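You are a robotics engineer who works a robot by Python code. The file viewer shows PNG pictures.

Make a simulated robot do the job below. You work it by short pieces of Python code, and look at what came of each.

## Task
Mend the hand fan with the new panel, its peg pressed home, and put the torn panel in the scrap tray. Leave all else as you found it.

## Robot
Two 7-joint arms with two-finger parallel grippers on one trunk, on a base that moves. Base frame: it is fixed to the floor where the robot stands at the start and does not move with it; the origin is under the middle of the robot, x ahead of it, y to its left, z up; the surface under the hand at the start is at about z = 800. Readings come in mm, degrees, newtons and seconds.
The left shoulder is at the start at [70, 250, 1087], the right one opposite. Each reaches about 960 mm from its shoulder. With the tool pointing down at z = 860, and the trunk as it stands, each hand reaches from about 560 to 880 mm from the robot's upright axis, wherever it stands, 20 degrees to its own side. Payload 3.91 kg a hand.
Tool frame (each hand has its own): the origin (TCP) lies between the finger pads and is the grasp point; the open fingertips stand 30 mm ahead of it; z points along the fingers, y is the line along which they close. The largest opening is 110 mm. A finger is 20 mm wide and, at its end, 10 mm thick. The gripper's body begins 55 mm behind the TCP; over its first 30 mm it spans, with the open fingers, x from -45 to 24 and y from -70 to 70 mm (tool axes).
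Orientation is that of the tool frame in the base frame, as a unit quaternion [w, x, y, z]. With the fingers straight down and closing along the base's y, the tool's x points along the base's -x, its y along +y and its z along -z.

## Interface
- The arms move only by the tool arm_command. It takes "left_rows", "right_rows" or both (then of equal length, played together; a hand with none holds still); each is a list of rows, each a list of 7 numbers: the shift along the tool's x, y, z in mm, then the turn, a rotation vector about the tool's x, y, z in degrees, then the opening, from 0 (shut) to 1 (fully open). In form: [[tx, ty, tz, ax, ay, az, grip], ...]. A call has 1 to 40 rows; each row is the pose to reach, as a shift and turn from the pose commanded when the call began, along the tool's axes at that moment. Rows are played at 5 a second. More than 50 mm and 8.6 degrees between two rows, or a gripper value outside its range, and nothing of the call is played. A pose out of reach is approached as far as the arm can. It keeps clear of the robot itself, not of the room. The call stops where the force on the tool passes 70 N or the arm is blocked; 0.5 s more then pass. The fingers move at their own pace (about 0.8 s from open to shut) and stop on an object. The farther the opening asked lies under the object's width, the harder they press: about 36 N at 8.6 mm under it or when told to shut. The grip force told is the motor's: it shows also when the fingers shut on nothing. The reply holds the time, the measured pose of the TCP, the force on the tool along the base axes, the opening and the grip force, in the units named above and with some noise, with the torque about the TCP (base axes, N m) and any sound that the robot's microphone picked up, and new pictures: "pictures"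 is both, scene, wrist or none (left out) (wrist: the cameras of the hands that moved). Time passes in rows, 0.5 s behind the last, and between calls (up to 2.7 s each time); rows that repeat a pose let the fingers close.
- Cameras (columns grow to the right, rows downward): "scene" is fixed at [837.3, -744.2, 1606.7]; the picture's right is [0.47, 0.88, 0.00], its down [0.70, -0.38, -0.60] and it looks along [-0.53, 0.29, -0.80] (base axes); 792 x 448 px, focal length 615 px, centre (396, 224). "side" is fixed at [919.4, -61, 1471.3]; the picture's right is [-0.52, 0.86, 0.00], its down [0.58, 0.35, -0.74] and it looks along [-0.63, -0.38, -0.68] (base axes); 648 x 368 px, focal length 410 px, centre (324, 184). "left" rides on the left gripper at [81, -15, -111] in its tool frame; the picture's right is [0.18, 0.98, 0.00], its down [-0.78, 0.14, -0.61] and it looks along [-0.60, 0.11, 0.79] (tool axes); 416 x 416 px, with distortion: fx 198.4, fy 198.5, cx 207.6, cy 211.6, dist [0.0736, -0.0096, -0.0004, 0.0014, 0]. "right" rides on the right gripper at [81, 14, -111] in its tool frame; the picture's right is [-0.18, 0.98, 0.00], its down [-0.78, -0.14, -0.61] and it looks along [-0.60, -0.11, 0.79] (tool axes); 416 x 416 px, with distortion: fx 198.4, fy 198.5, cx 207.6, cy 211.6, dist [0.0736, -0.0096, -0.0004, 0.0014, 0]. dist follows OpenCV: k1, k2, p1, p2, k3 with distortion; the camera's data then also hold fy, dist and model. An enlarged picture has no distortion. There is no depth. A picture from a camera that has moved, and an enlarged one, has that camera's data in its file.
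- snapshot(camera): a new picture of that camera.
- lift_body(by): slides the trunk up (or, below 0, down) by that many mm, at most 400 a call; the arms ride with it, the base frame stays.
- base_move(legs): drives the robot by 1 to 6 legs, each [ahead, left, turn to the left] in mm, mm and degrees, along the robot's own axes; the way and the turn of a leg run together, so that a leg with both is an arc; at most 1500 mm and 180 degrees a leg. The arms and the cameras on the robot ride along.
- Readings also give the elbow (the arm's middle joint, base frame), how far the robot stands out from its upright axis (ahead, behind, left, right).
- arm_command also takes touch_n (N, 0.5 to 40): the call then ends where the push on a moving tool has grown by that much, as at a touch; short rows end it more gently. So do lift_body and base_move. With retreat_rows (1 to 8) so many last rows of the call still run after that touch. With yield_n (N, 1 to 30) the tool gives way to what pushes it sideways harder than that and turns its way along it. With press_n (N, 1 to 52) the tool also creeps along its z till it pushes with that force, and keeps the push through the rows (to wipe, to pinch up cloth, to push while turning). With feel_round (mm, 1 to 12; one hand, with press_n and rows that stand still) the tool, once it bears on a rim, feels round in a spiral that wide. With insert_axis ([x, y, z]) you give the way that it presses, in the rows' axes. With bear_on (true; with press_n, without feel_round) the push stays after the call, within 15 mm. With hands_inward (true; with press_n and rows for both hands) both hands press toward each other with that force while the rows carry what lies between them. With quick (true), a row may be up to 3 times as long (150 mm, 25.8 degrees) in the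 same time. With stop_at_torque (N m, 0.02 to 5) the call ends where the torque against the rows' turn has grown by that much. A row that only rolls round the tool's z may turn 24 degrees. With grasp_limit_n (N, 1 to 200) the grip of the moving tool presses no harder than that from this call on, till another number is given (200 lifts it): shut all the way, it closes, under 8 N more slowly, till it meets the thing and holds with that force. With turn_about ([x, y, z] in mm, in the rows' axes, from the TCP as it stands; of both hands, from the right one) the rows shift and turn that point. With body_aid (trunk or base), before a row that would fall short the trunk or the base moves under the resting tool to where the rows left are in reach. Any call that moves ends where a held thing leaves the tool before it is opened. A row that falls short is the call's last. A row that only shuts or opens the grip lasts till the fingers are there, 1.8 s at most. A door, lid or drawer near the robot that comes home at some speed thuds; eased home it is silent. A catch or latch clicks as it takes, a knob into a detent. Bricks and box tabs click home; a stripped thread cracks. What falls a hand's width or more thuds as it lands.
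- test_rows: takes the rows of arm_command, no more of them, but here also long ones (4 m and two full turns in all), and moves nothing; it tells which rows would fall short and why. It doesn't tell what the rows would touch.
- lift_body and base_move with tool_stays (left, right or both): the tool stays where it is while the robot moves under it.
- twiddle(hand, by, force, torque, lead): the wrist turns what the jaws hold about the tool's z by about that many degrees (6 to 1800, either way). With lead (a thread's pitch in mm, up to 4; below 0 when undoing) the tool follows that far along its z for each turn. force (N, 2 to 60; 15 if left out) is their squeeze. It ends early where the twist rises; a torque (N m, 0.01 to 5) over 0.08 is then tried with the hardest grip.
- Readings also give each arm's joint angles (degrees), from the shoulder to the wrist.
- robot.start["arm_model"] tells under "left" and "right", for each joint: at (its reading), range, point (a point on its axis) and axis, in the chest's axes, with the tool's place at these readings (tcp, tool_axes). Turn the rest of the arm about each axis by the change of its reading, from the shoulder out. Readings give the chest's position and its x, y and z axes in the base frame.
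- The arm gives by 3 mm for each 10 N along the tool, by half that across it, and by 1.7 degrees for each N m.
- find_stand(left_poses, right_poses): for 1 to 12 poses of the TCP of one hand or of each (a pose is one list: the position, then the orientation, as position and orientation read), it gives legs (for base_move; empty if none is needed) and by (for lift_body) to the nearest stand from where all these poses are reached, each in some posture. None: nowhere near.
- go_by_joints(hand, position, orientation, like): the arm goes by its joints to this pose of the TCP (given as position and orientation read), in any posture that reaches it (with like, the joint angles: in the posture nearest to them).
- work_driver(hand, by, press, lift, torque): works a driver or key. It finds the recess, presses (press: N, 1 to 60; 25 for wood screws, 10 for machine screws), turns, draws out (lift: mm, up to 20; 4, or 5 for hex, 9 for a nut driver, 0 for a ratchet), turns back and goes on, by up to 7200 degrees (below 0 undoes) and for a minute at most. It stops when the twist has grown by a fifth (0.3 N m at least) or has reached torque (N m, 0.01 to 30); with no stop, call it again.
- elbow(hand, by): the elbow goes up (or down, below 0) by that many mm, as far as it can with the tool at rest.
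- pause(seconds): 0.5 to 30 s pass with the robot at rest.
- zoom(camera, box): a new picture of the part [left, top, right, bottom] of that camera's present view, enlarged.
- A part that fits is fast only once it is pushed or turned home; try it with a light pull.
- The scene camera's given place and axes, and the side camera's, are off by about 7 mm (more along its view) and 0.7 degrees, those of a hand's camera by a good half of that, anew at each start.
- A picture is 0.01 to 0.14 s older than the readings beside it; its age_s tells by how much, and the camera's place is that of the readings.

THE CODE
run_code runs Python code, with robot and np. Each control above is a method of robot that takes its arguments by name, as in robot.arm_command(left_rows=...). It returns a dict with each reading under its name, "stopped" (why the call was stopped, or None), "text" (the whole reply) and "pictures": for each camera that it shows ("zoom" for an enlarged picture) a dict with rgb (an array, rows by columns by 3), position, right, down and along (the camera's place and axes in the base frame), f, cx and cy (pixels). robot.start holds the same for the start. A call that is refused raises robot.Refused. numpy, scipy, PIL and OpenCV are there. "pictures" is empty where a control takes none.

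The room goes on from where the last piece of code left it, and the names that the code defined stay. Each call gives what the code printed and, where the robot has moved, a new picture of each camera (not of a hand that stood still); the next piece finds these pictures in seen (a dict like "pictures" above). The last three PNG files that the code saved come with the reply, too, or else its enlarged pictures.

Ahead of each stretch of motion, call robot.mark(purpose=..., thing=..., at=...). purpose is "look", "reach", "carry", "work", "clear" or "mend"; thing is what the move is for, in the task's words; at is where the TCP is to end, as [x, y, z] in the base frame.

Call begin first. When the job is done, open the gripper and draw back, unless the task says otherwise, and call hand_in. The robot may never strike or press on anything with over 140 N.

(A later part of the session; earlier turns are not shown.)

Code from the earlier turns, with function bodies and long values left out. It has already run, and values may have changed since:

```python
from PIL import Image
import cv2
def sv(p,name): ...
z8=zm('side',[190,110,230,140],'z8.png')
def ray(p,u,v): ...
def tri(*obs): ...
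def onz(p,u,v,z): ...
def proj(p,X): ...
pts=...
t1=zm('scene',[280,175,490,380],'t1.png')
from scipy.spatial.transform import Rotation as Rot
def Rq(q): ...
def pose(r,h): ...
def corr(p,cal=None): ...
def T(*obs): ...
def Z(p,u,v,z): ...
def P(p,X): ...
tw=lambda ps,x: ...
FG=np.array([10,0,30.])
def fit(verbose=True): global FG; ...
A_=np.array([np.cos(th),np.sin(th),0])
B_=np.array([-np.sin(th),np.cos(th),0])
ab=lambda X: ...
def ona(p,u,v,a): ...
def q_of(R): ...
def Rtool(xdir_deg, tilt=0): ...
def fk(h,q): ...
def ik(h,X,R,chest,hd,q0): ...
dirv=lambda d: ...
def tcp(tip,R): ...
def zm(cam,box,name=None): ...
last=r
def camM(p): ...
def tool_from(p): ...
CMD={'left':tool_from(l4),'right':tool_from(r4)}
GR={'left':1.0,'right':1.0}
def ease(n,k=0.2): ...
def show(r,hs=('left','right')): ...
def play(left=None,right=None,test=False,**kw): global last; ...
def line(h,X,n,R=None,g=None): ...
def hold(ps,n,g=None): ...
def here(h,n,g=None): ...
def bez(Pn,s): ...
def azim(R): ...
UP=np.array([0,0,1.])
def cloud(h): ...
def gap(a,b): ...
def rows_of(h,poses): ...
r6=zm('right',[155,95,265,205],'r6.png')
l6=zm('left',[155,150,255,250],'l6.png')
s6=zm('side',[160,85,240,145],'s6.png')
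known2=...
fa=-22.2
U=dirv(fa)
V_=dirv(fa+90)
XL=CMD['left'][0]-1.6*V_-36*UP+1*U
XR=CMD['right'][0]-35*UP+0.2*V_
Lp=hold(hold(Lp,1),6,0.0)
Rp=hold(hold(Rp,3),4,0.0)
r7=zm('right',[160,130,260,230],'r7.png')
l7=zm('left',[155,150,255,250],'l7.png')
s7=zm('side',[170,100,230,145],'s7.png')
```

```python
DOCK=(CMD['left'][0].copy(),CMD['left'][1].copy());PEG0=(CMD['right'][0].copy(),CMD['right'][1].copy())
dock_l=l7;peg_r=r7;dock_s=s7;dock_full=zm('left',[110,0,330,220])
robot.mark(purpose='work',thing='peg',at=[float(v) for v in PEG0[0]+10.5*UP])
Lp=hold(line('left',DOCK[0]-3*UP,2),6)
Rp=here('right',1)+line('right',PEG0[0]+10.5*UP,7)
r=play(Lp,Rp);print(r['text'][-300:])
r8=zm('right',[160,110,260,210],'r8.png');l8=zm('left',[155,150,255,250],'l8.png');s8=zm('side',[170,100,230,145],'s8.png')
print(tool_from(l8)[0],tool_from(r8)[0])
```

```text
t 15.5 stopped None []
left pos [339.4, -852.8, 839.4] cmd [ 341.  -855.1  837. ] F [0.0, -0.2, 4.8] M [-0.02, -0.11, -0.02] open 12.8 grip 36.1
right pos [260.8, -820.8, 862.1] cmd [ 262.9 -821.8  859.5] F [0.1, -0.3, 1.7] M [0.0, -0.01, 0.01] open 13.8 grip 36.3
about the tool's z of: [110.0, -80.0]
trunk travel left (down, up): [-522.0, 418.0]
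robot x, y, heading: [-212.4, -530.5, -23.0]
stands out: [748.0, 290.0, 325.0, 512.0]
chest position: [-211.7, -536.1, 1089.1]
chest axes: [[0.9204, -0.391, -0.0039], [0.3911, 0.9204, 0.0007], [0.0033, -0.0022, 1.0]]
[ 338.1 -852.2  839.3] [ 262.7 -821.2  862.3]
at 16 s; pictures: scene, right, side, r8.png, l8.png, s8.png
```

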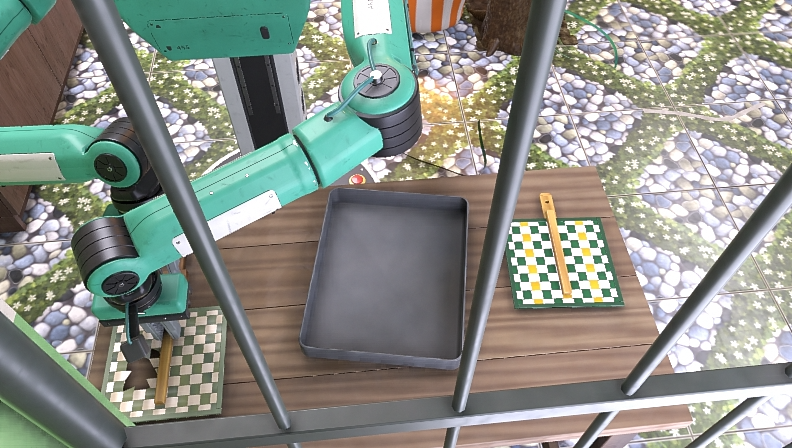

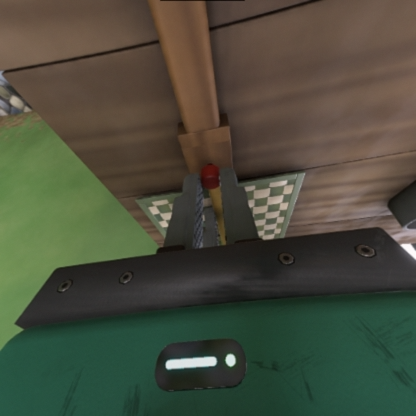

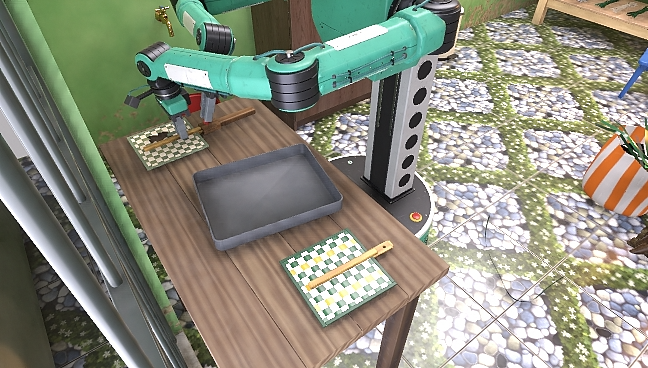

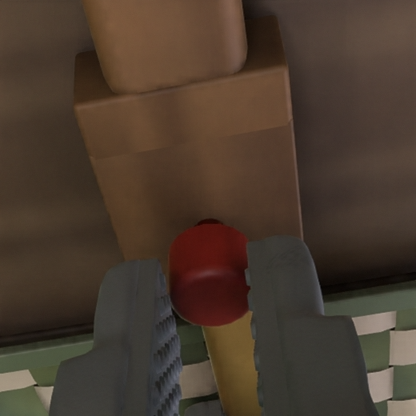

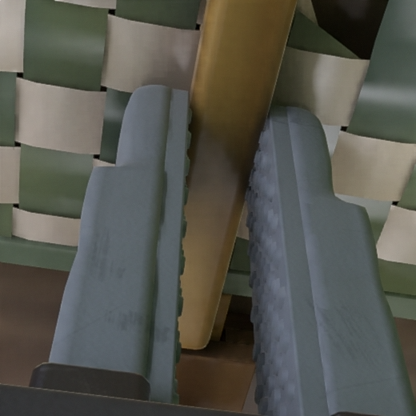

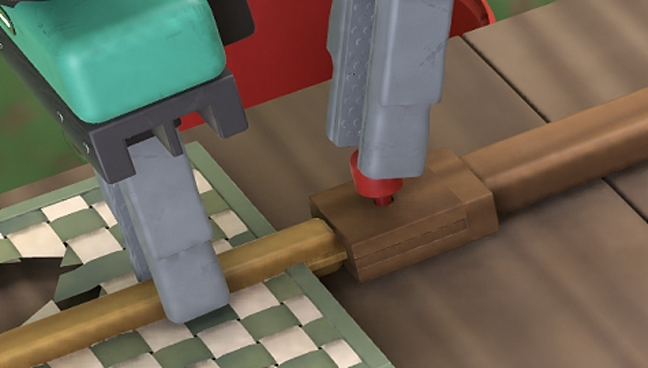

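```python
s9=zm('side',[190,110,230,140],'s9.png');r9=zm('right',[185,150,235,200],'r9.png')
a=cv2.resize(z8['rgb'][60:260,180:400],None,fx=2.5,fy=2.5,interpolation=cv2.INTER_CUBIC);b=cv2.resize(s9['rgb'][60:260,180:400],None,fx=2.5,fy=2.5,interpolation=cv2.INTER_CUBIC)
Image.fromarray(np.hstack([a,np.clip(b*1.6,0,255).astype(np.uint8)])).save('cmp.png')
print(P(s9,[269.8,-824.2,816]),P(s9,[269.8,-824.2,826]))
```

```text
[293.1 176.6] [285.1 139.7]
at 16 s; pictures: s9.png, r9.png, cmp.png
```

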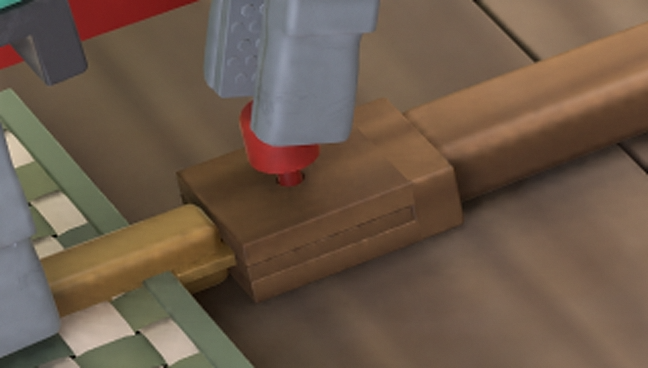

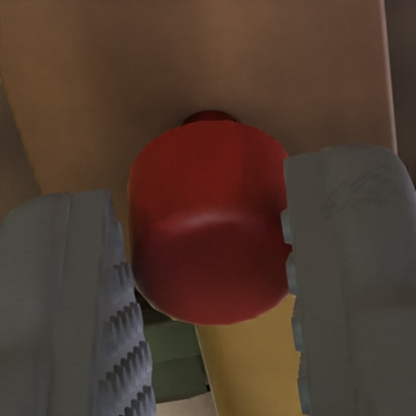

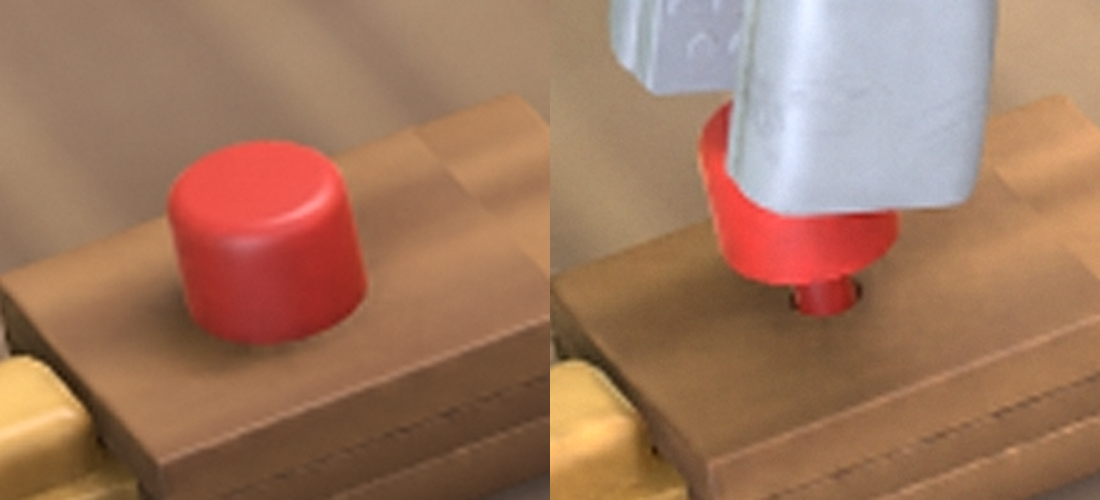

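```python
tp=tool_from(r9);X=Z(r9,213,268,834.5);print('peg top in tool',tp[1].T@(X-tp[0]))
robot.mark(purpose='mend',thing='peg',at=[float(v) for v in PEG0[0]])
Rp=here('right',2,21/110);GR['right']=21/110
Rp+=line('right',PEG0[0]+0.3*UP,3)
r=play(None,Rp)
s10=zm('side',[190,110,230,140],'s10.png');r10=zm('right',[160,130,260,230],'r10.png')
print(tool_from(r10)[0])
```

```text
peg top in tool [ 0.4 -0.4 29.1]
t 17.8 stopped None []
left pos [339.4, -852.8, 839.4] cmd [ 341.  -855.1  837. ] F [-0.8, 0.1, 4.9] M [0.0, -0.06, -0.01] open 12.8 grip 35.4
right pos [262.4, -821.4, 851.9] cmd [ 262.9 -821.8  849.3] F [-0.8, 0.2, 0.8] M [0.0, 0.02, 0.01] open 20.9 grip 0.0
[ 262.3 -820.8  849.8]
at 18 s; pictures: scene, right, side, s10.png, r10.png
```

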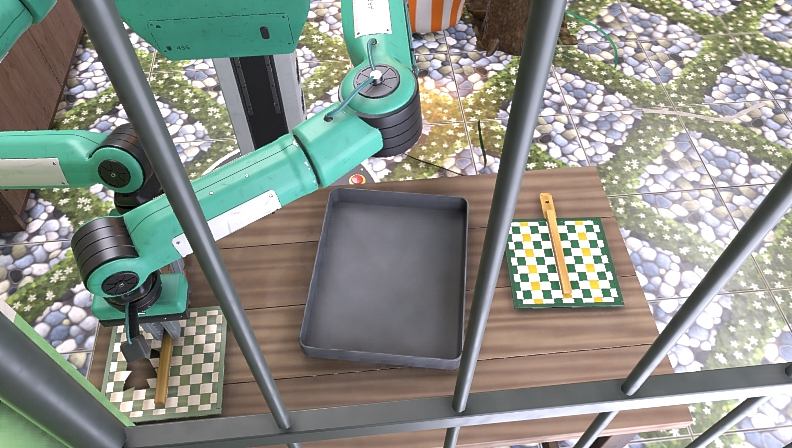

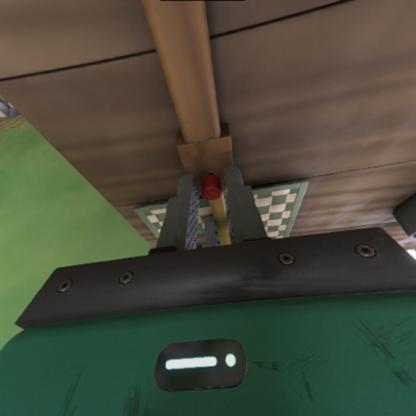

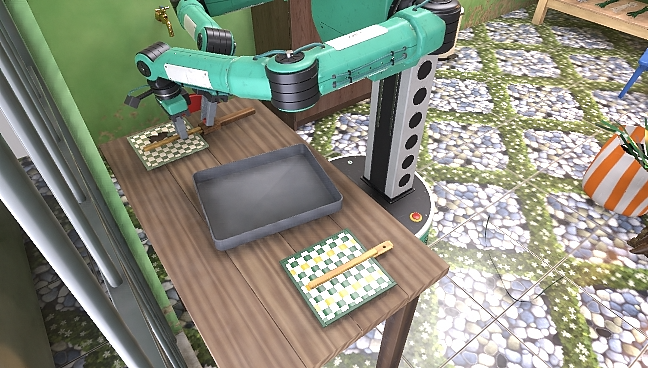

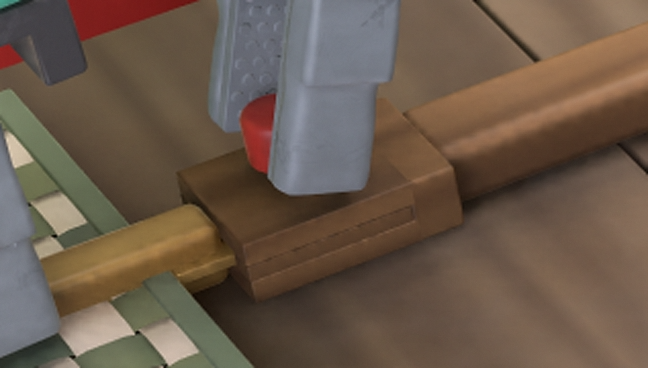

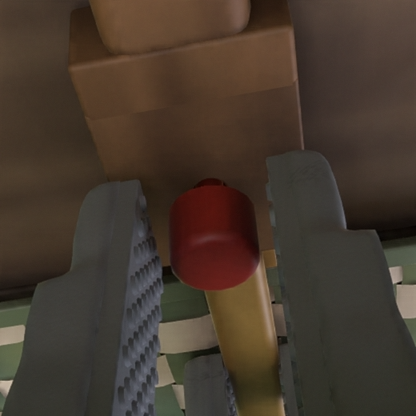

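```python
PEG1=CMD['right'][0].copy()   # peg 6.5 mm up at this pose
robot.mark(purpose='work',thing='peg',at=[float(v) for v in PEG1+4.3*UP])
Rp=here('right',3,0.0);GR['right']=0.0
Rp+=hold(line('right',PEG1+4.3*UP,3),1)
r=play(None,Rp)
s11=zm('side',[190,110,230,140],'s11.png');r11=zm('right',[160,130,260,230],'r11.png');r11b=zm('right',[185,150,235,200],'r11b.png')
print(tool_from(r11)[0])
```

```text
t 19.7 stopped None ['heard: pop']
left pos [339.4, -852.9, 839.4] cmd [ 341.  -855.1  837. ] F [1.1, -0.8, 4.4] M [0.0, -0.02, -0.01] open 12.8 grip 36.4
right pos [260.7, -822.4, 854.7] cmd [ 262.9 -821.8  853.6] F [-0.3, -1.1, -1.0] M [0.01, -0.02, -0.02] open 14.6 grip 36.0
[ 263.6 -821.   855.1]
at 20 s; pictures: scene, right, side, s11.png, r11.png, r11b.png
```

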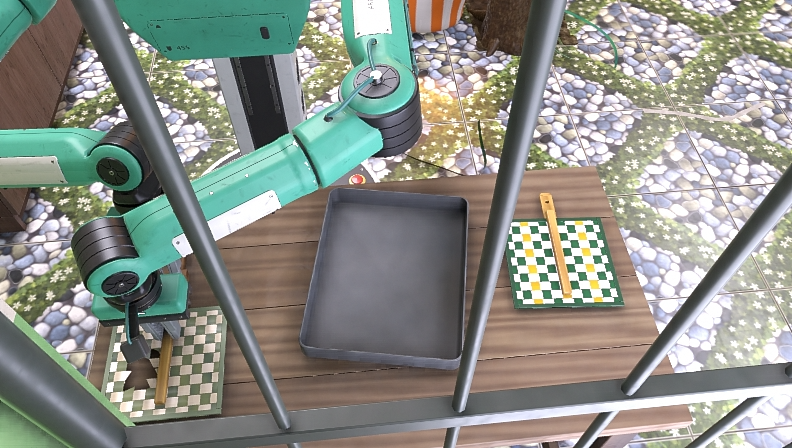

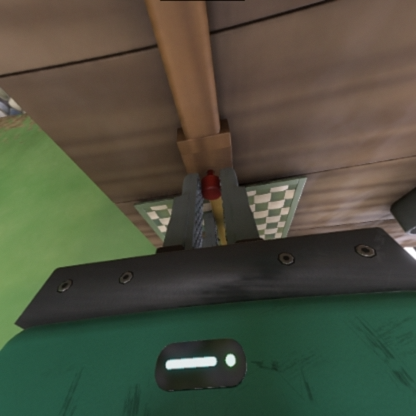

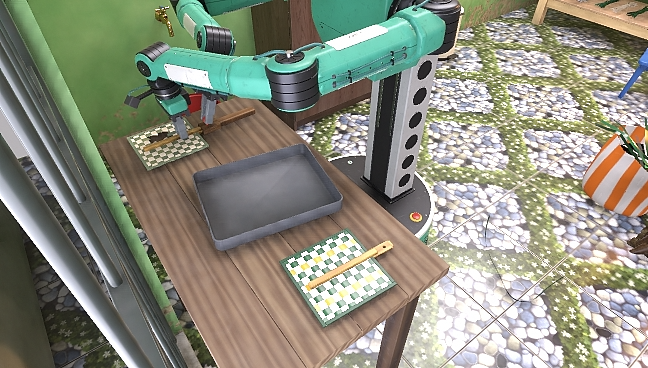

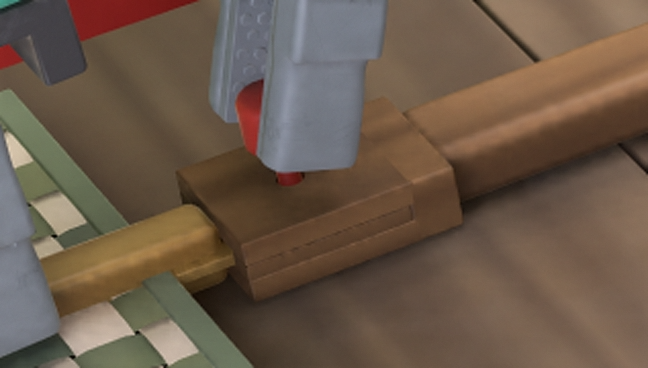

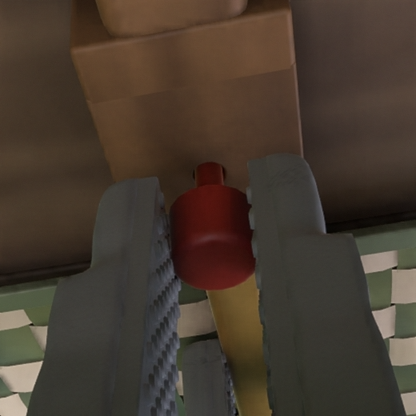

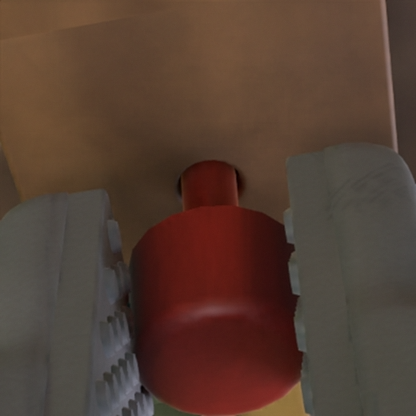

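```python
PEG2=CMD['right'][0].copy()
X=DOCK[0]+47*U
robot.mark(purpose='work',thing='torn panel',at=[float(v) for v in X])
Lp=[(DOCK[0]+d*U,DOCK[1],0.0) for d in (0,1.5,4,7,11,16,21,26,31,36,40,44,47)]
r=play(Lp,None,touch_n=5)
s12=zm('side',[170,100,230,145],'s12.png');r12=zm('right',[160,130,260,230],'r12.png');l12=zm('left',[155,150,255,250],'l12.png')
print(tool_from(l12)[0])
```

```text
t 22.7 stopped None []
left pos [381.0, -870.8, 839.8] cmd [ 384.5 -872.9  840. ] F [-0.6, 0.3, 0.7] M [-0.03, -0.03, -0.03] open 12.8 grip 35.7
right pos [260.7, -822.4, 854.5] cmd [ 262.9 -821.8  853.6] F [-0.4, -0.2, -0.1] M [0.03, 0.05, 0.0] open 14.6 grip 36.4
[ 382.4 -870.5  840. ]
at 23 s; pictures: scene, left, side, s12.png, r12.png, l12.png
```

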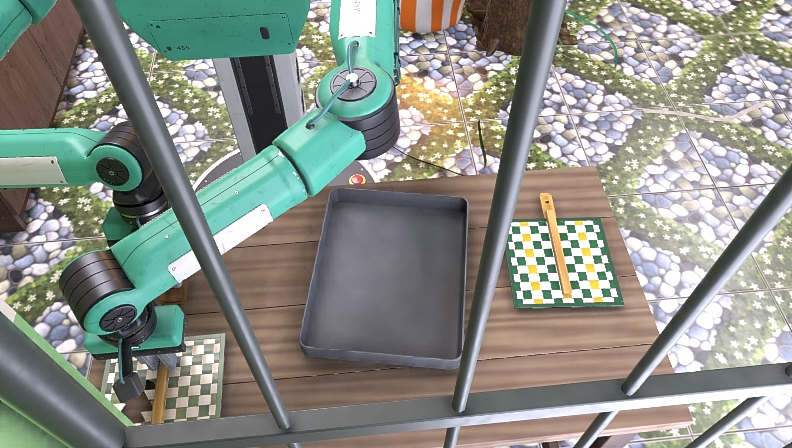

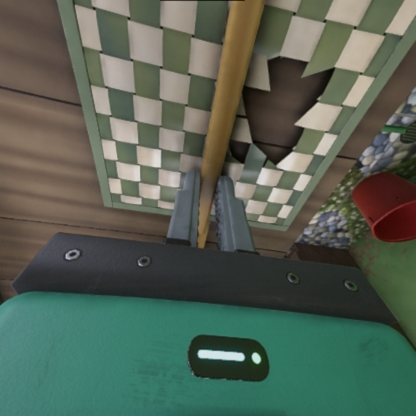

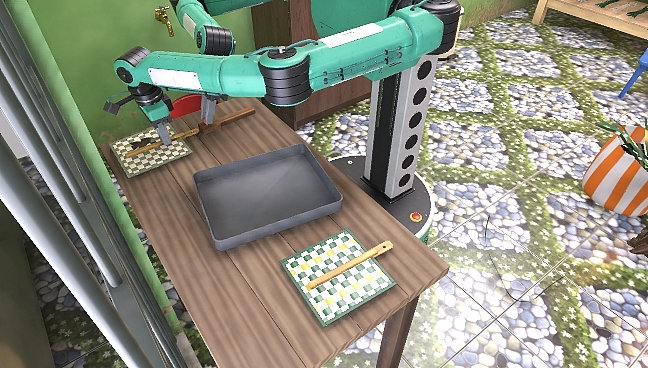

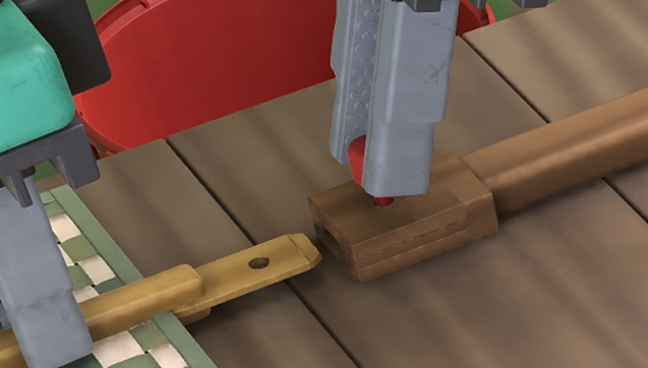

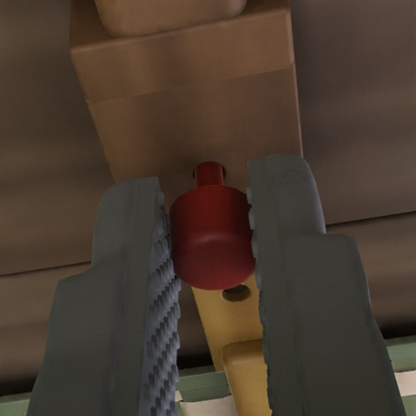

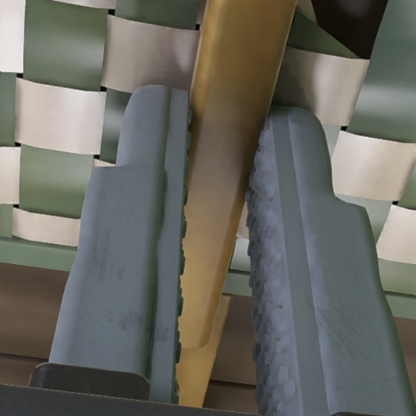

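```python
OUT=(CMD['left'][0].copy(),CMD['left'][1].copy());out_q=np.array(last['left_joint angles']);out_read=pose(last,'left')
s12b=zm('side',[180,115,220,145]);c12=zm('scene',[135,250,215,330],'c12.png');r12b=zm('right',[130,0,290,160])
C=np.array([Z(t1,*uv,836) for uv in [(281,30),(575,52),(560,402),(212,371)]]);tc=C.mean(0);dv=(C[2]+C[3]-C[0]-C[1]);ta=np.degrees(np.arctan2(dv[1],dv[0]));print(C,tc,ta)
RT=Rtool(ta,3);XT=tcp(np.r_[tc[:2],810+2]-16*dirv(ta),RT)
p0=CMD['left'][0];X1=XT+9*UP;a0=azim(CMD['left'][1])
Lp=[(bez([p0,p0+85*UP+5*V_,X1+85*UP,X1],u),Rtool(a0+(ta-a0)*u*u*(3-2*u),3),0.0) for u in ease(18,.25)]
print([ab(p[0]).round() for p in Lp])
tx=robot.test_rows(left_rows=rows_of('left',Lp))['text'];print(tx)
if 'would fall short' not in tx:
    robot.mark(purpose='carry',thing='torn panel',at=[float(v) for v in XT])
    r=play(Lp)
    if not r['stopped']:
        r=play([(X1-d*UP,RT,0.0) for d in (3,6,8,10,12)],touch_n=3)
```

```text
[[ 223.9 -535.3  836. ]
 [ 348.1 -350.7  836. ]
 [ 581.9 -508.4  836. ]
 [ 459.5 -691.3  836. ]] [ 403.3 -521.4  836. ] -33.755288978474205
[array([ 694., -654.,  842.]), array([ 693., -653.,  848.]), array([ 692., -648.,  858.]), array([ 688., -637.,  870.]), array([ 679., -616.,  883.]), array([ 668., -589.,  893.]), array([ 656., -557.,  901.]), array([ 642., -522.,  907.]), array([ 627., -486.,  909.]), array([ 612., -449.,  909.]), array([ 598., -415.,  906.]), array([ 586., -383.,  900.]), array([ 575., -356.,  891.]), array([ 567., -336.,  879.]), array([ 562., -326.,  868.]), array([ 561., -322.,  859.]), array([ 560., -321.,  853.]), array([ 560., -321.,  851.])]
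every row is in reach
t 27.1 stopped None []
left pos [389.8, -509.8, 850.8] cmd [ 391.3 -513.4  851. ] F [-0.2, -0.7, -0.7] M [0.0, 0.05, 0.01] open 12.8 grip 35.4
right pos [262.6, -818.9, 855.6] cmd [ 262.9 -821.8  853.6] F [-0.2, 0.3, 0.8] M [0.03, 0.0, 0.01] open 14.6 grip 36.0
t 28.5 stopped stopped in row 4 (left hand): the force on the tool changed by as much as was asked; the commanded pose now lies on the row's line, as far along as the tool got []
left pos [389.5, -510.4, 844.3] cmd [ 389.5 -510.4  844.3] F [0.5, -0.3, 0.9] M [-0.03, -0.06, 0.0] open 12.8 grip 35.8
right pos [262.5, -818.9, 855.6] cmd [ 262.9 -821.8  853.6] F [-0.3, -0.5, 0.2] M [0.03, 0.04, 0.03] open 14.6 grip 36.1
at 28 s; pictures: scene, left, side, c12.png
```

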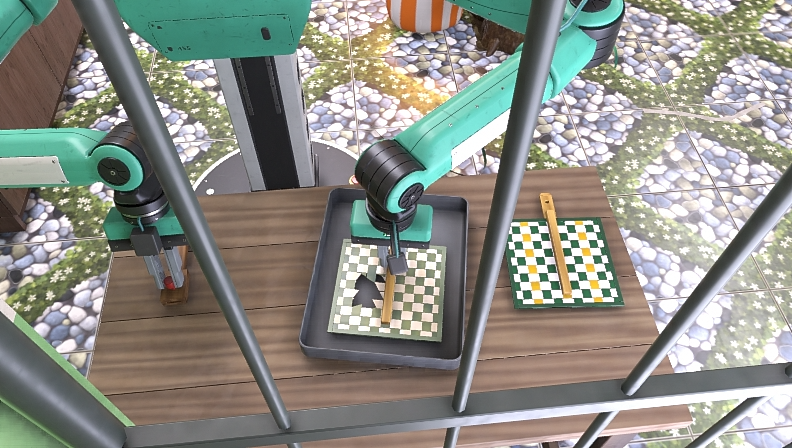

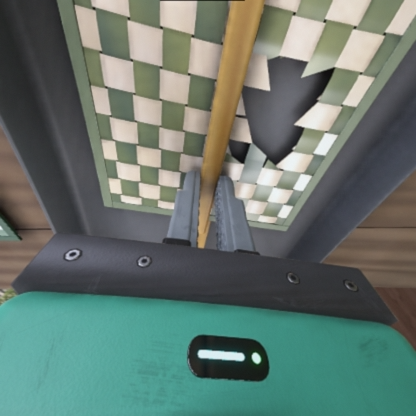

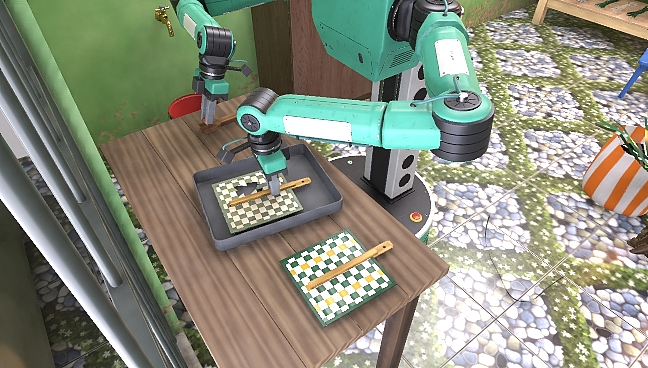

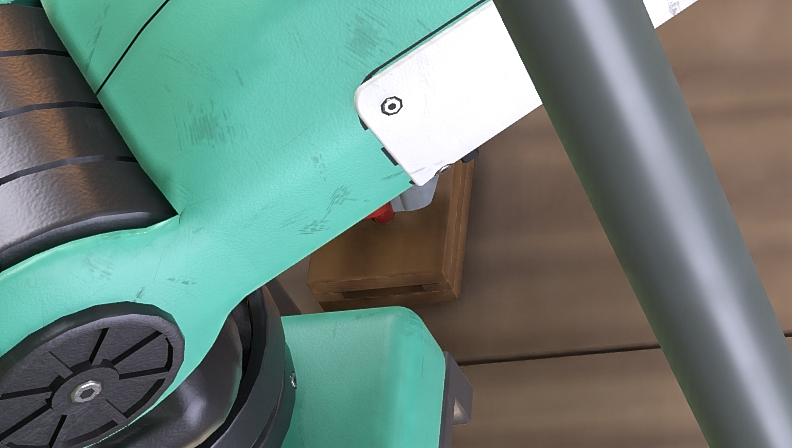

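```python
hole=T(*pts['hole'])[0];na=-27.1;UN=dirv(na);VN=dirv(na+90)
RN=Rtool(na,3);XN=tcp(np.r_[hole[:2],810.5]+71.4*UN,RN);HN=XN+30*UP
p0=CMD['left'][0].copy();R0=CMD['left'][1];a0=azim(R0)
robot.mark(purpose='clear',thing='torn panel',at=[float(v) for v in p0+45*UP])
g=32/110
Lp=here('left',2,g)+[(p0+d*UP,R0,g) for d in (5,16,30,42)]
r=play(Lp)
p1=CMD['left'][0]
robot.mark(purpose='reach',thing='new panel',at=[float(v) for v in XN])
Lp=[(bez([p1,p1+15*UP+40*B_,HN+45*UP,HN],u),Rtool(a0+(na-a0)*u,3),g) for u in ease(12,.25)]
r=play(Lp)
l13=zm('left',[155,150,255,250],'l13.png');l13b=zm('left',[110,0,330,220],'l13b.png');s13=zm('side',[190,110,230,140],'s13.png')
print(tool_from(l13)[0])
```

```text
t 30.5 stopped None []
left pos [389.7, -511.3, 886.2] cmd [ 389.5 -510.4  886.3] F [0.1, 1.1, 0.1] M [-0.02, 0.0, -0.01] open 32.0 grip 0.1
right pos [262.6, -818.9, 855.6] cmd [ 262.9 -821.8  853.6] F [-0.7, 1.0, 0.5] M [-0.01, -0.01, 0.0] open 14.6 grip 36.5
t 33.2 stopped None []
left pos [466.8, -256.2, 869.8] cmd [ 465.5 -255.8  870.5] F [-0.6, 0.1, -0.1] M [0.01, 0.01, 0.0] open 32.0 grip 0.0
right pos [262.7, -818.6, 855.7] cmd [ 262.9 -821.8  853.6] F [0.2, 0.2, -0.3] M [0.01, 0.02, 0.02] open 14.6 grip 36.3
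[ 466.  -256.   870.1]
at 33 s; pictures: scene, left, side, l13.png, l13b.png, s13.png
```

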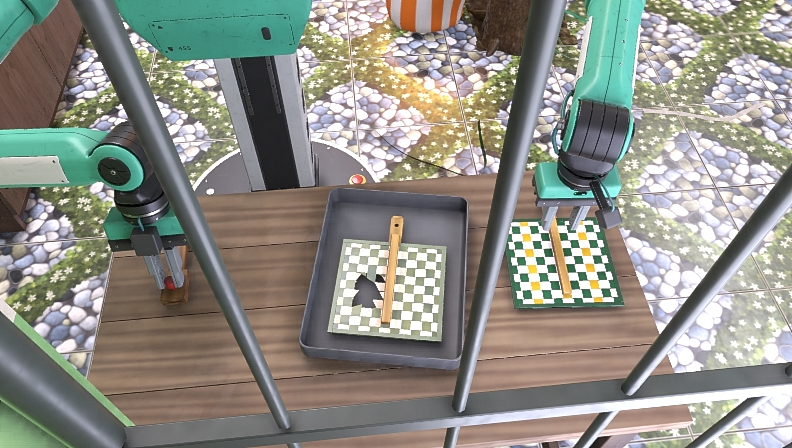

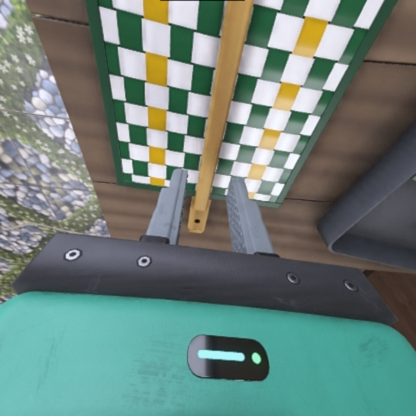

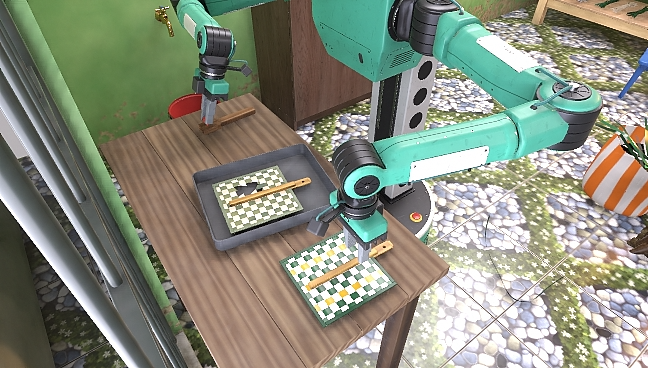

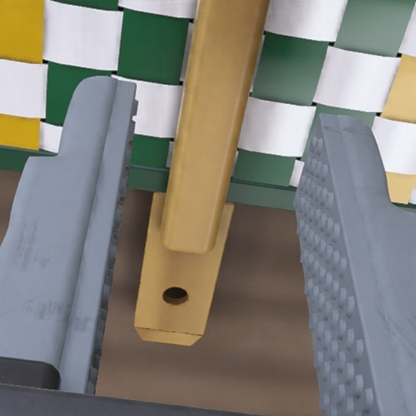

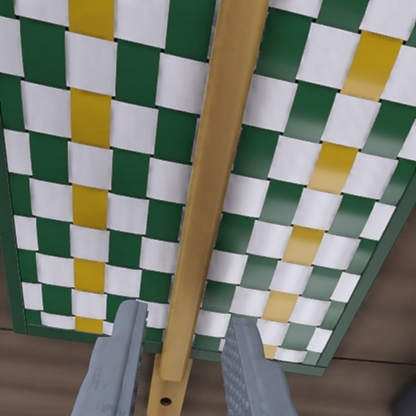

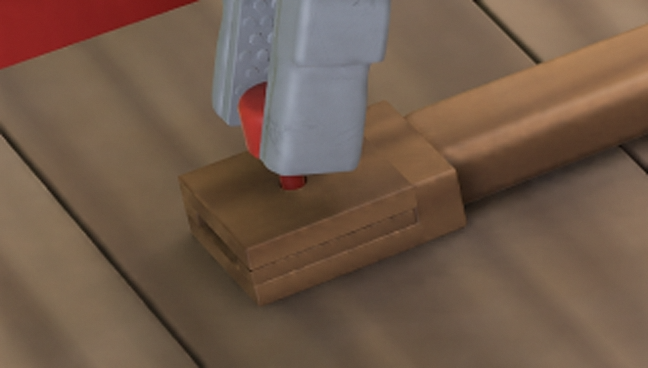

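```python
tp=tool_from(l13);tip=tw(tp,[0,0,30]);ux=dirv(azim(tp[1]));vx=dirv(azim(tp[1])+90)
rel=lambda X:np.array([(X-tip)@e for e in(ux,vx,UP)])
print(azim(tp[1]),'hole',rel(Z(l13,175.5,295,810)),'tip',rel(Z(l13,134.5,327,810)),rel(Z(l13,203.5,335,810)))
c1=rel(Z(l13b,13,333,809));c0=rel(Z(l13b,323,375,809));print(c1,c0,np.linalg.norm(c1-c0),np.degrees(np.arctan2((c0-c1)[0],(c1-c0)[1])))
print('spine',[rel(Z(l13b,u,v,z)) for u,v,z in [(217,0,815),(269,0,810),(187,200,815),(229,200,810)]])
print(T(*pts['hole'],(l13,175.5,295)),T(*pts['new c1'],(l13b,13,333)),T(*pts['new c0'],(l13b,323,375)))
s14=zm('side',[330,225,410,280],'s14.png')
for sy in (1,-1):
    for sx in (1,-1): print(sx,sy,P(s14,tw(tp,[sx*FG[0],sy*(16+FG[1]),FG[2]])))
```

```text
-27.24415017704666 hole [-69.   -0.7 -30.2] tip [-83.3   8.7 -30.2] [-82.9 -10.7 -30.2]
[-37.4  82.  -31.2] [-34.4 -82.7 -31.2] 164.71278535148065 1.033171065921185
spine [array([ 96.8,   9.2, -25.2]), array([100. ,  -6.3, -30.2]), array([ 42. ,   7.7, -25.2]), array([ 43.7,  -8.8, -30.2])]
(array([ 400.6, -222.7,  809.1]), [0.4, 0.5, 0.5, 0.3, 1.3]) (array([ 468.2, -164.5,  808.8]), [0.8, 0.8, 0.3, 0.3, 0.5]) (array([ 394.8, -311.9,  808.3]), [0.5, 0.8, 1.3])
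1 1 [173.  154.5]
-1 1 [227.1 125.2]
1 -1 [239.9 235.5]
-1 -1 [295.  204.8]
at 33 s; pictures: s14.png
```

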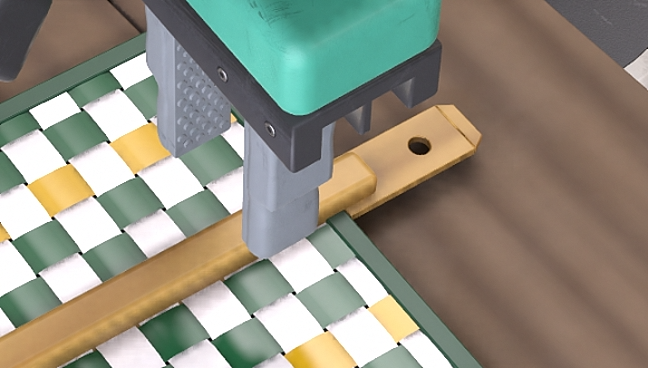

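```python
na=-26.35;RN=Rtool(na,3);XN=CMD['left'][0]+2.0*ux+0.3*vx-30.2*UP
robot.mark(purpose='reach',thing='new panel',at=[float(v) for v in XN])
Lp=hold(hold(line('left',XN,5,R=RN,g=24/110),1),4,0.0)
r=play(Lp)
l15=zm('left',[155,150,255,250]);l15b=zm('left',[110,0,330,220]);l15c=zm('left',[80,150,320,260])
print(tool_from(l15)[0])
Image.fromarray(np.vstack([np.hstack([l12['rgb'],l15['rgb']]),np.hstack([dock_full['rgb'],l15b['rgb']])])).save('cmp.png')
```

```text
t 35.6 stopped None []
left pos [469.6, -257.6, 840.3] cmd [ 467.4 -256.4  840.3] F [-0.5, -0.9, 1.2] M [-0.04, -0.06, 0.01] open 13.1 grip 35.9
right pos [262.7, -818.6, 855.7] cmd [ 262.9 -821.8  853.6] F [-0.6, 0.2, 0.7] M [0.01, -0.01, -0.02] open 14.6 grip 36.2
[ 469.2 -257.   839.7]
at 36 s; pictures: scene, left, side, cmp.png
```

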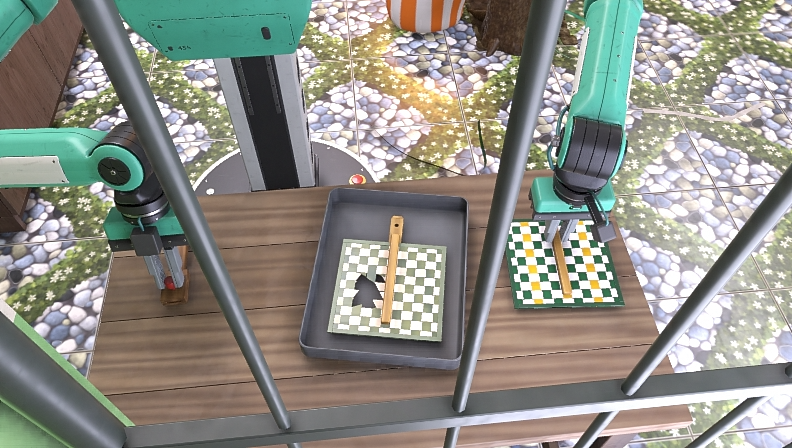

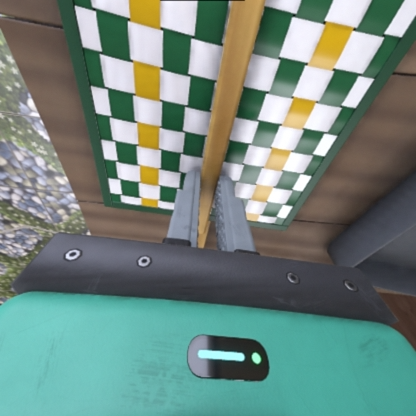

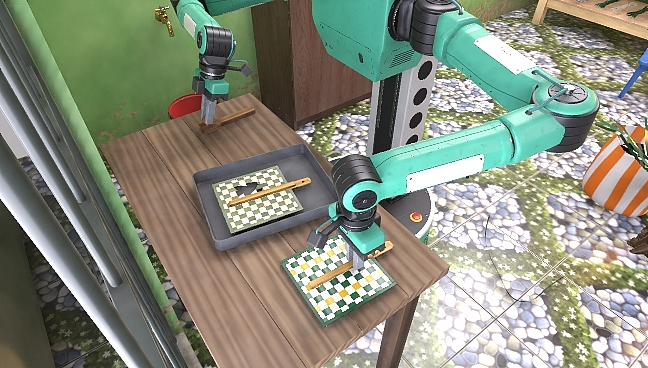

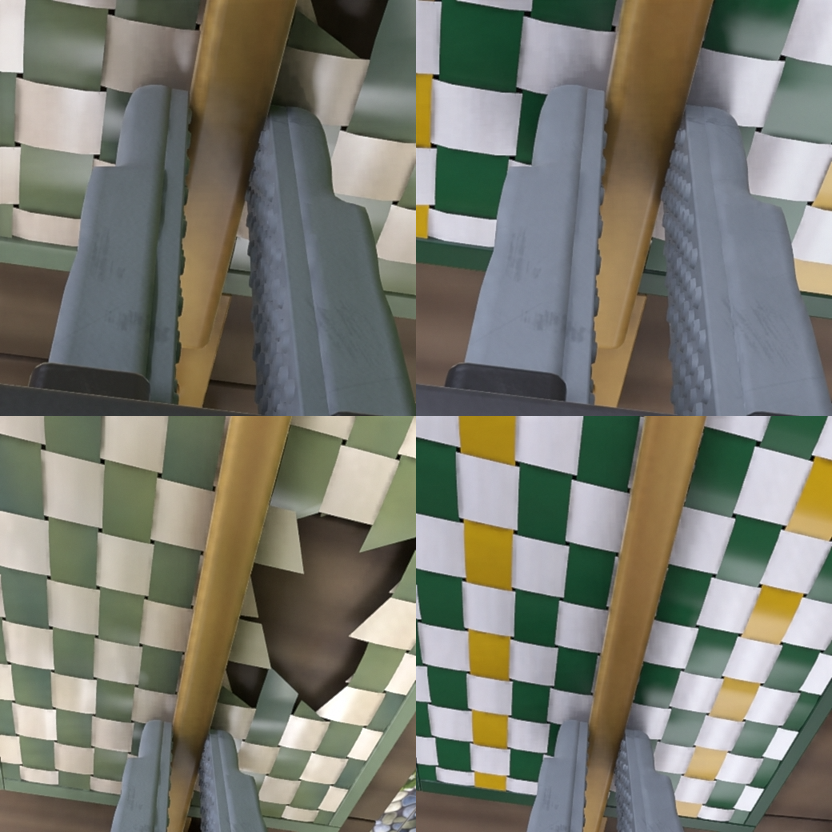

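```python
Ro=Rot.from_matrix([out_read[1],tool_from(l12)[1]]).mean().as_matrix()
Rnow=Rot.from_matrix([pose(last,'left')[1],tool_from(l15)[1]]).mean().as_matrix()
print('old actual vs cmd',np.degrees(Rot.from_matrix(Ro@OUT[1].T).as_rotvec()),'now',np.degrees(Rot.from_matrix(Rnow@RN.T).as_rotvec()))
RO=OUT[1];XO=np.array([382.3,-870.2,840.3]);X1=XO+3*UP+2*U
p0=CMD['left'][0].copy()
def path(Pn,n,k=.25):
    ss=np.linspace(0,1,400);Q=np.array([bez(Pn,u) for u in ss]);L=np.r_[0,np.cumsum(np.linalg.norm(np.diff(Q,axis=0),axis=1))]
    return [(np.array([np.interp(u*L[-1],L,Q[:,i]) for i in range(3)]),u) for u in ease(n,k)]
Pn=[p0,p0+75*UP,p0+110*UP-40*B_+20*A_,X1+90*UP+200*B_,X1+70*UP,X1]
Lp=[(p,Rtool(na+(azim(RO)-na)*u,3),0.0) for p,u in path(Pn,26,.3)]
print([ab(p[0]).round() for p in Lp])
tx=robot.test_rows(left_rows=rows_of('left',Lp))['text'];print(tx)
ok=all(p[0][2]>890 for p in Lp if -585<ab(p[0])[1]<-95);print(ok)
if ok and 'would fall short' not in tx:
    robot.mark(purpose='carry',thing='new panel',at=[float(v) for v in XO])
    r=play(Lp)
    s16=zm('side',[180,115,220,145]);r16=zm('right',[160,130,260,230]);l16=zm('left',[155,150,255,250]);r16b=zm('right',[130,0,290,160])
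    print(tool_from(l16)[0],r['left_joint angles'],out_q,np.degrees(Rot.from_matrix(tool_from(l16)[1]@Ro.T).as_rotvec()))
    Image.fromarray(np.vstack([np.hstack([r12['rgb'],r16['rgb'],l16['rgb']]),np.hstack([r12b['rgb'],r16b['rgb'],l12['rgb']])])).save('cmp.png')
    Image.fromarray(np.vstack([s12b['rgb'],s16['rgb']])).save('cmp2.png')
```

```text
old actual vs cmd [-0.2  0.1 -0.3] now [ 0.3  0.  -0.4]
[array([530., -54., 843.]), array([531., -55., 850.]), array([531., -56., 862.]), array([534., -63., 877.]), array([540., -77., 892.]), array([549., -99., 904.]), array([ 559., -127.,  913.]), array([ 571., -161.,  920.]), array([ 584., -197.,  924.]), array([ 596., -232.,  926.]), array([ 607., -269.,  927.]), array([ 618., -305.,  927.]), array([ 629., -341.,  926.]), array([ 639., -377.,  924.]), array([ 649., -414.,  922.]), array([ 658., -450.,  918.]), array([ 666., -487.,  914.]), array([ 674., -523.,  909.]), array([ 681., -558.,  902.]), array([ 686., -589.,  894.]), array([ 689., -613.,  885.]), array([ 691., -633.,  874.]), array([ 692., -645.,  863.]), array([ 693., -651.,  853.]), array([ 693., -653.,  846.]), array([ 693., -653.,  843.])]
every row is in reach
True
t 41.7 stopped None []
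left pos [382.4, -871.6, 842.9] cmd [ 384.2 -871.   843.3] F [-0.3, 0.4, 0.0] M [0.03, 0.04, 0.0] open 13.1 grip 36.0
right pos [261.0, -821.4, 855.5] cmd [ 262.9 -821.8  853.6] F [-0.1, -0.6, -0.2] M [-0.02, -0.02, 0.01] open 14.6 grip 36.1
[ 381.6 -871.   843.2] [87.7, -1.2, -94.7, 55.5, -86.8, 86.4, 57.3] [ 87.6  -1.  -95.2  55.9 -86.6  85.6  57.5] [ 0.3  0.1 -0.1]
at 42 s; pictures: scene, left, side, cmp.png, cmp2.png
```

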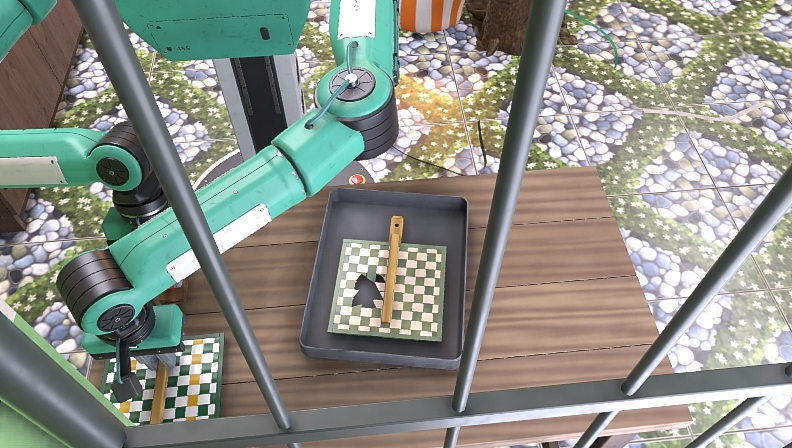

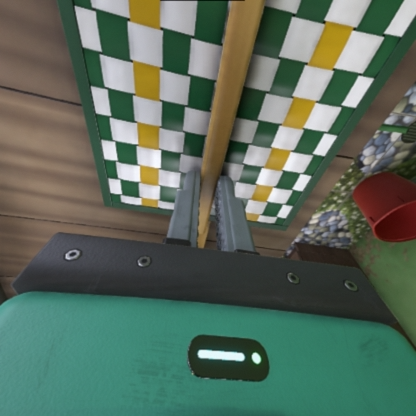

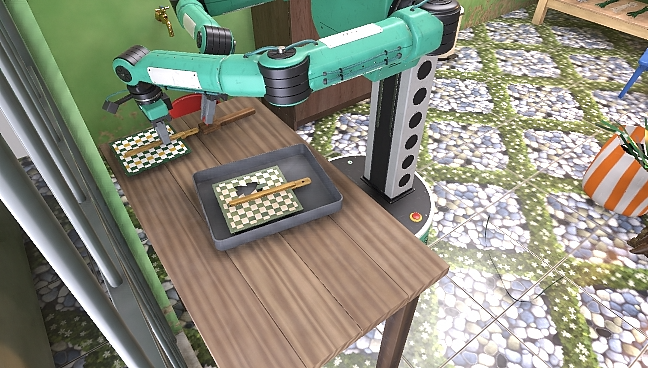

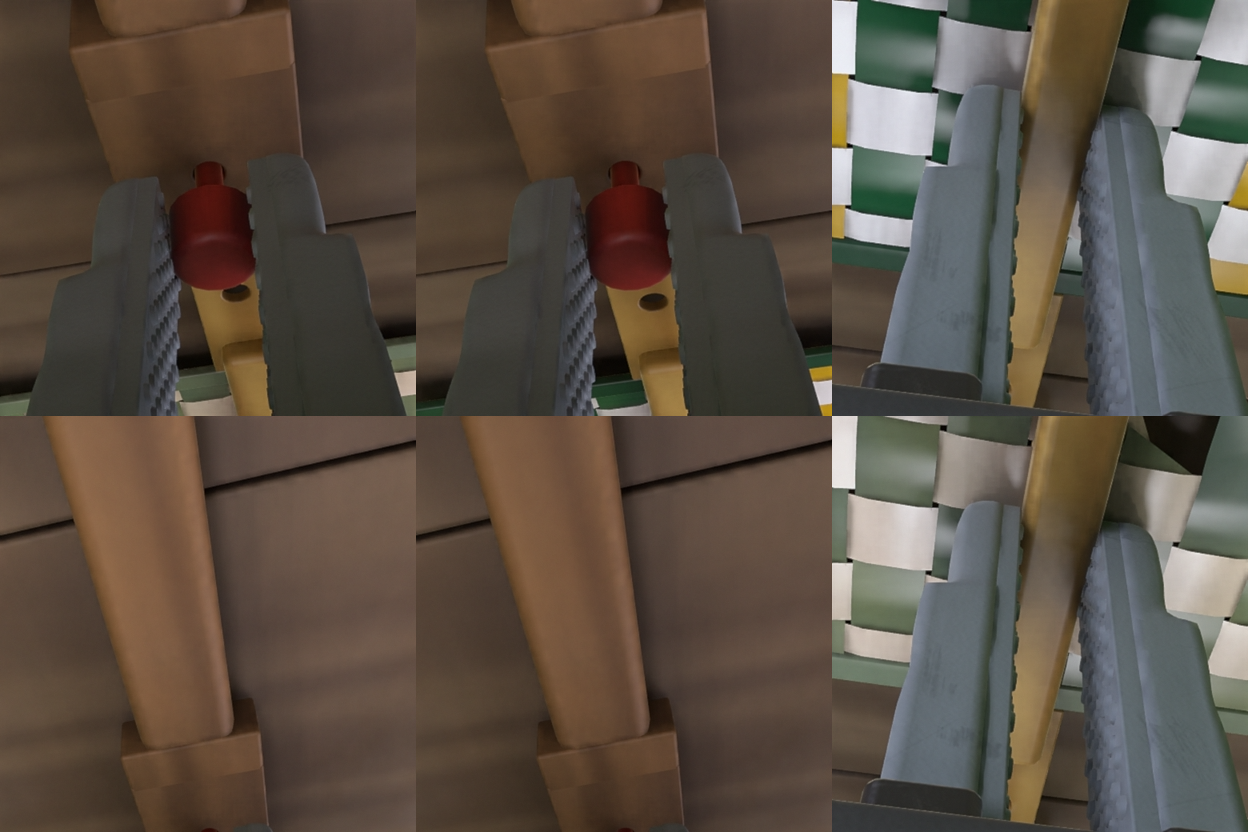

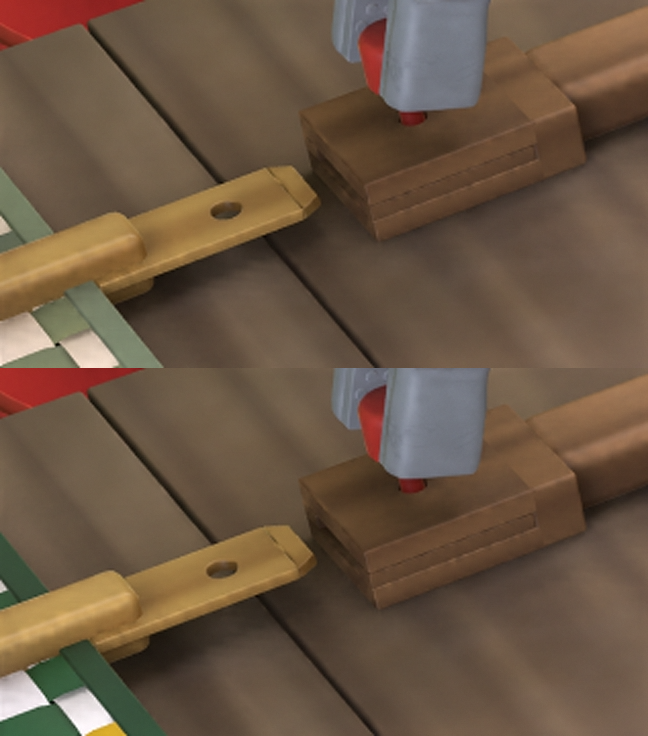

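```python
ho=T((r12,235.5,293),(s12b,225.5,210));hn=T((r12,237,301.5),(s12b,221.5,201.5))
d=ho[0]-hn[0];print(ho,hn,[d@e for e in(U,V_,UP)])
X0=CMD['left'][0]+d-0.2*UP;RO=CMD['left'][1]
robot.mark(purpose='work',thing='new panel',at=[float(v) for v in X0-47*U])
Lp=[(X0-k*U,RO,0.0) for k in (1,3.5,6,8,10,12,15,19,23,26,29,33,37,41,44,46,47)]
r=play(Lp,None,touch_n=4)
print('gone',(X0-np.array(r['left_position']))@U)
s17=zm('side',[190,110,230,140]);r17=zm('right',[160,130,260,230]);l17=zm('left',[155,150,255,250])
Image.fromarray(np.vstack([np.hstack([r11['rgb'],r17['rgb']]),np.hstack([l8['rgb'],l17['rgb']])])).save('cmp.png')
Image.fromarray(np.vstack([s11['rgb'],s17['rgb']])).save('cmp2.png')
```

```text
(array([ 313.7, -841.9,  809.7]), [0.1, 0.1]) (array([ 314.1, -841.9,  812.1]), [0.0, 0.0]) [np.float64(-0.3543292404074331), np.float64(-0.055055004828120986), np.float64(-2.4166423237670642)]
t 45.5 stopped None []
left pos [338.7, -854.1, 840.4] cmd [ 340.3 -853.1  840.7] F [0.9, -0.1, -0.2] M [-0.04, -0.04, 0.01] open 13.1 grip 36.1
right pos [260.9, -821.3, 855.5] cmd [ 262.9 -821.8  853.6] F [0.3, 0.2, 1.7] M [0.0, 0.01, 0.0] open 14.6 grip 35.9
gone 48.096864925085676
at 45 s; pictures: scene, left, side, cmp.png, cmp2.png
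```

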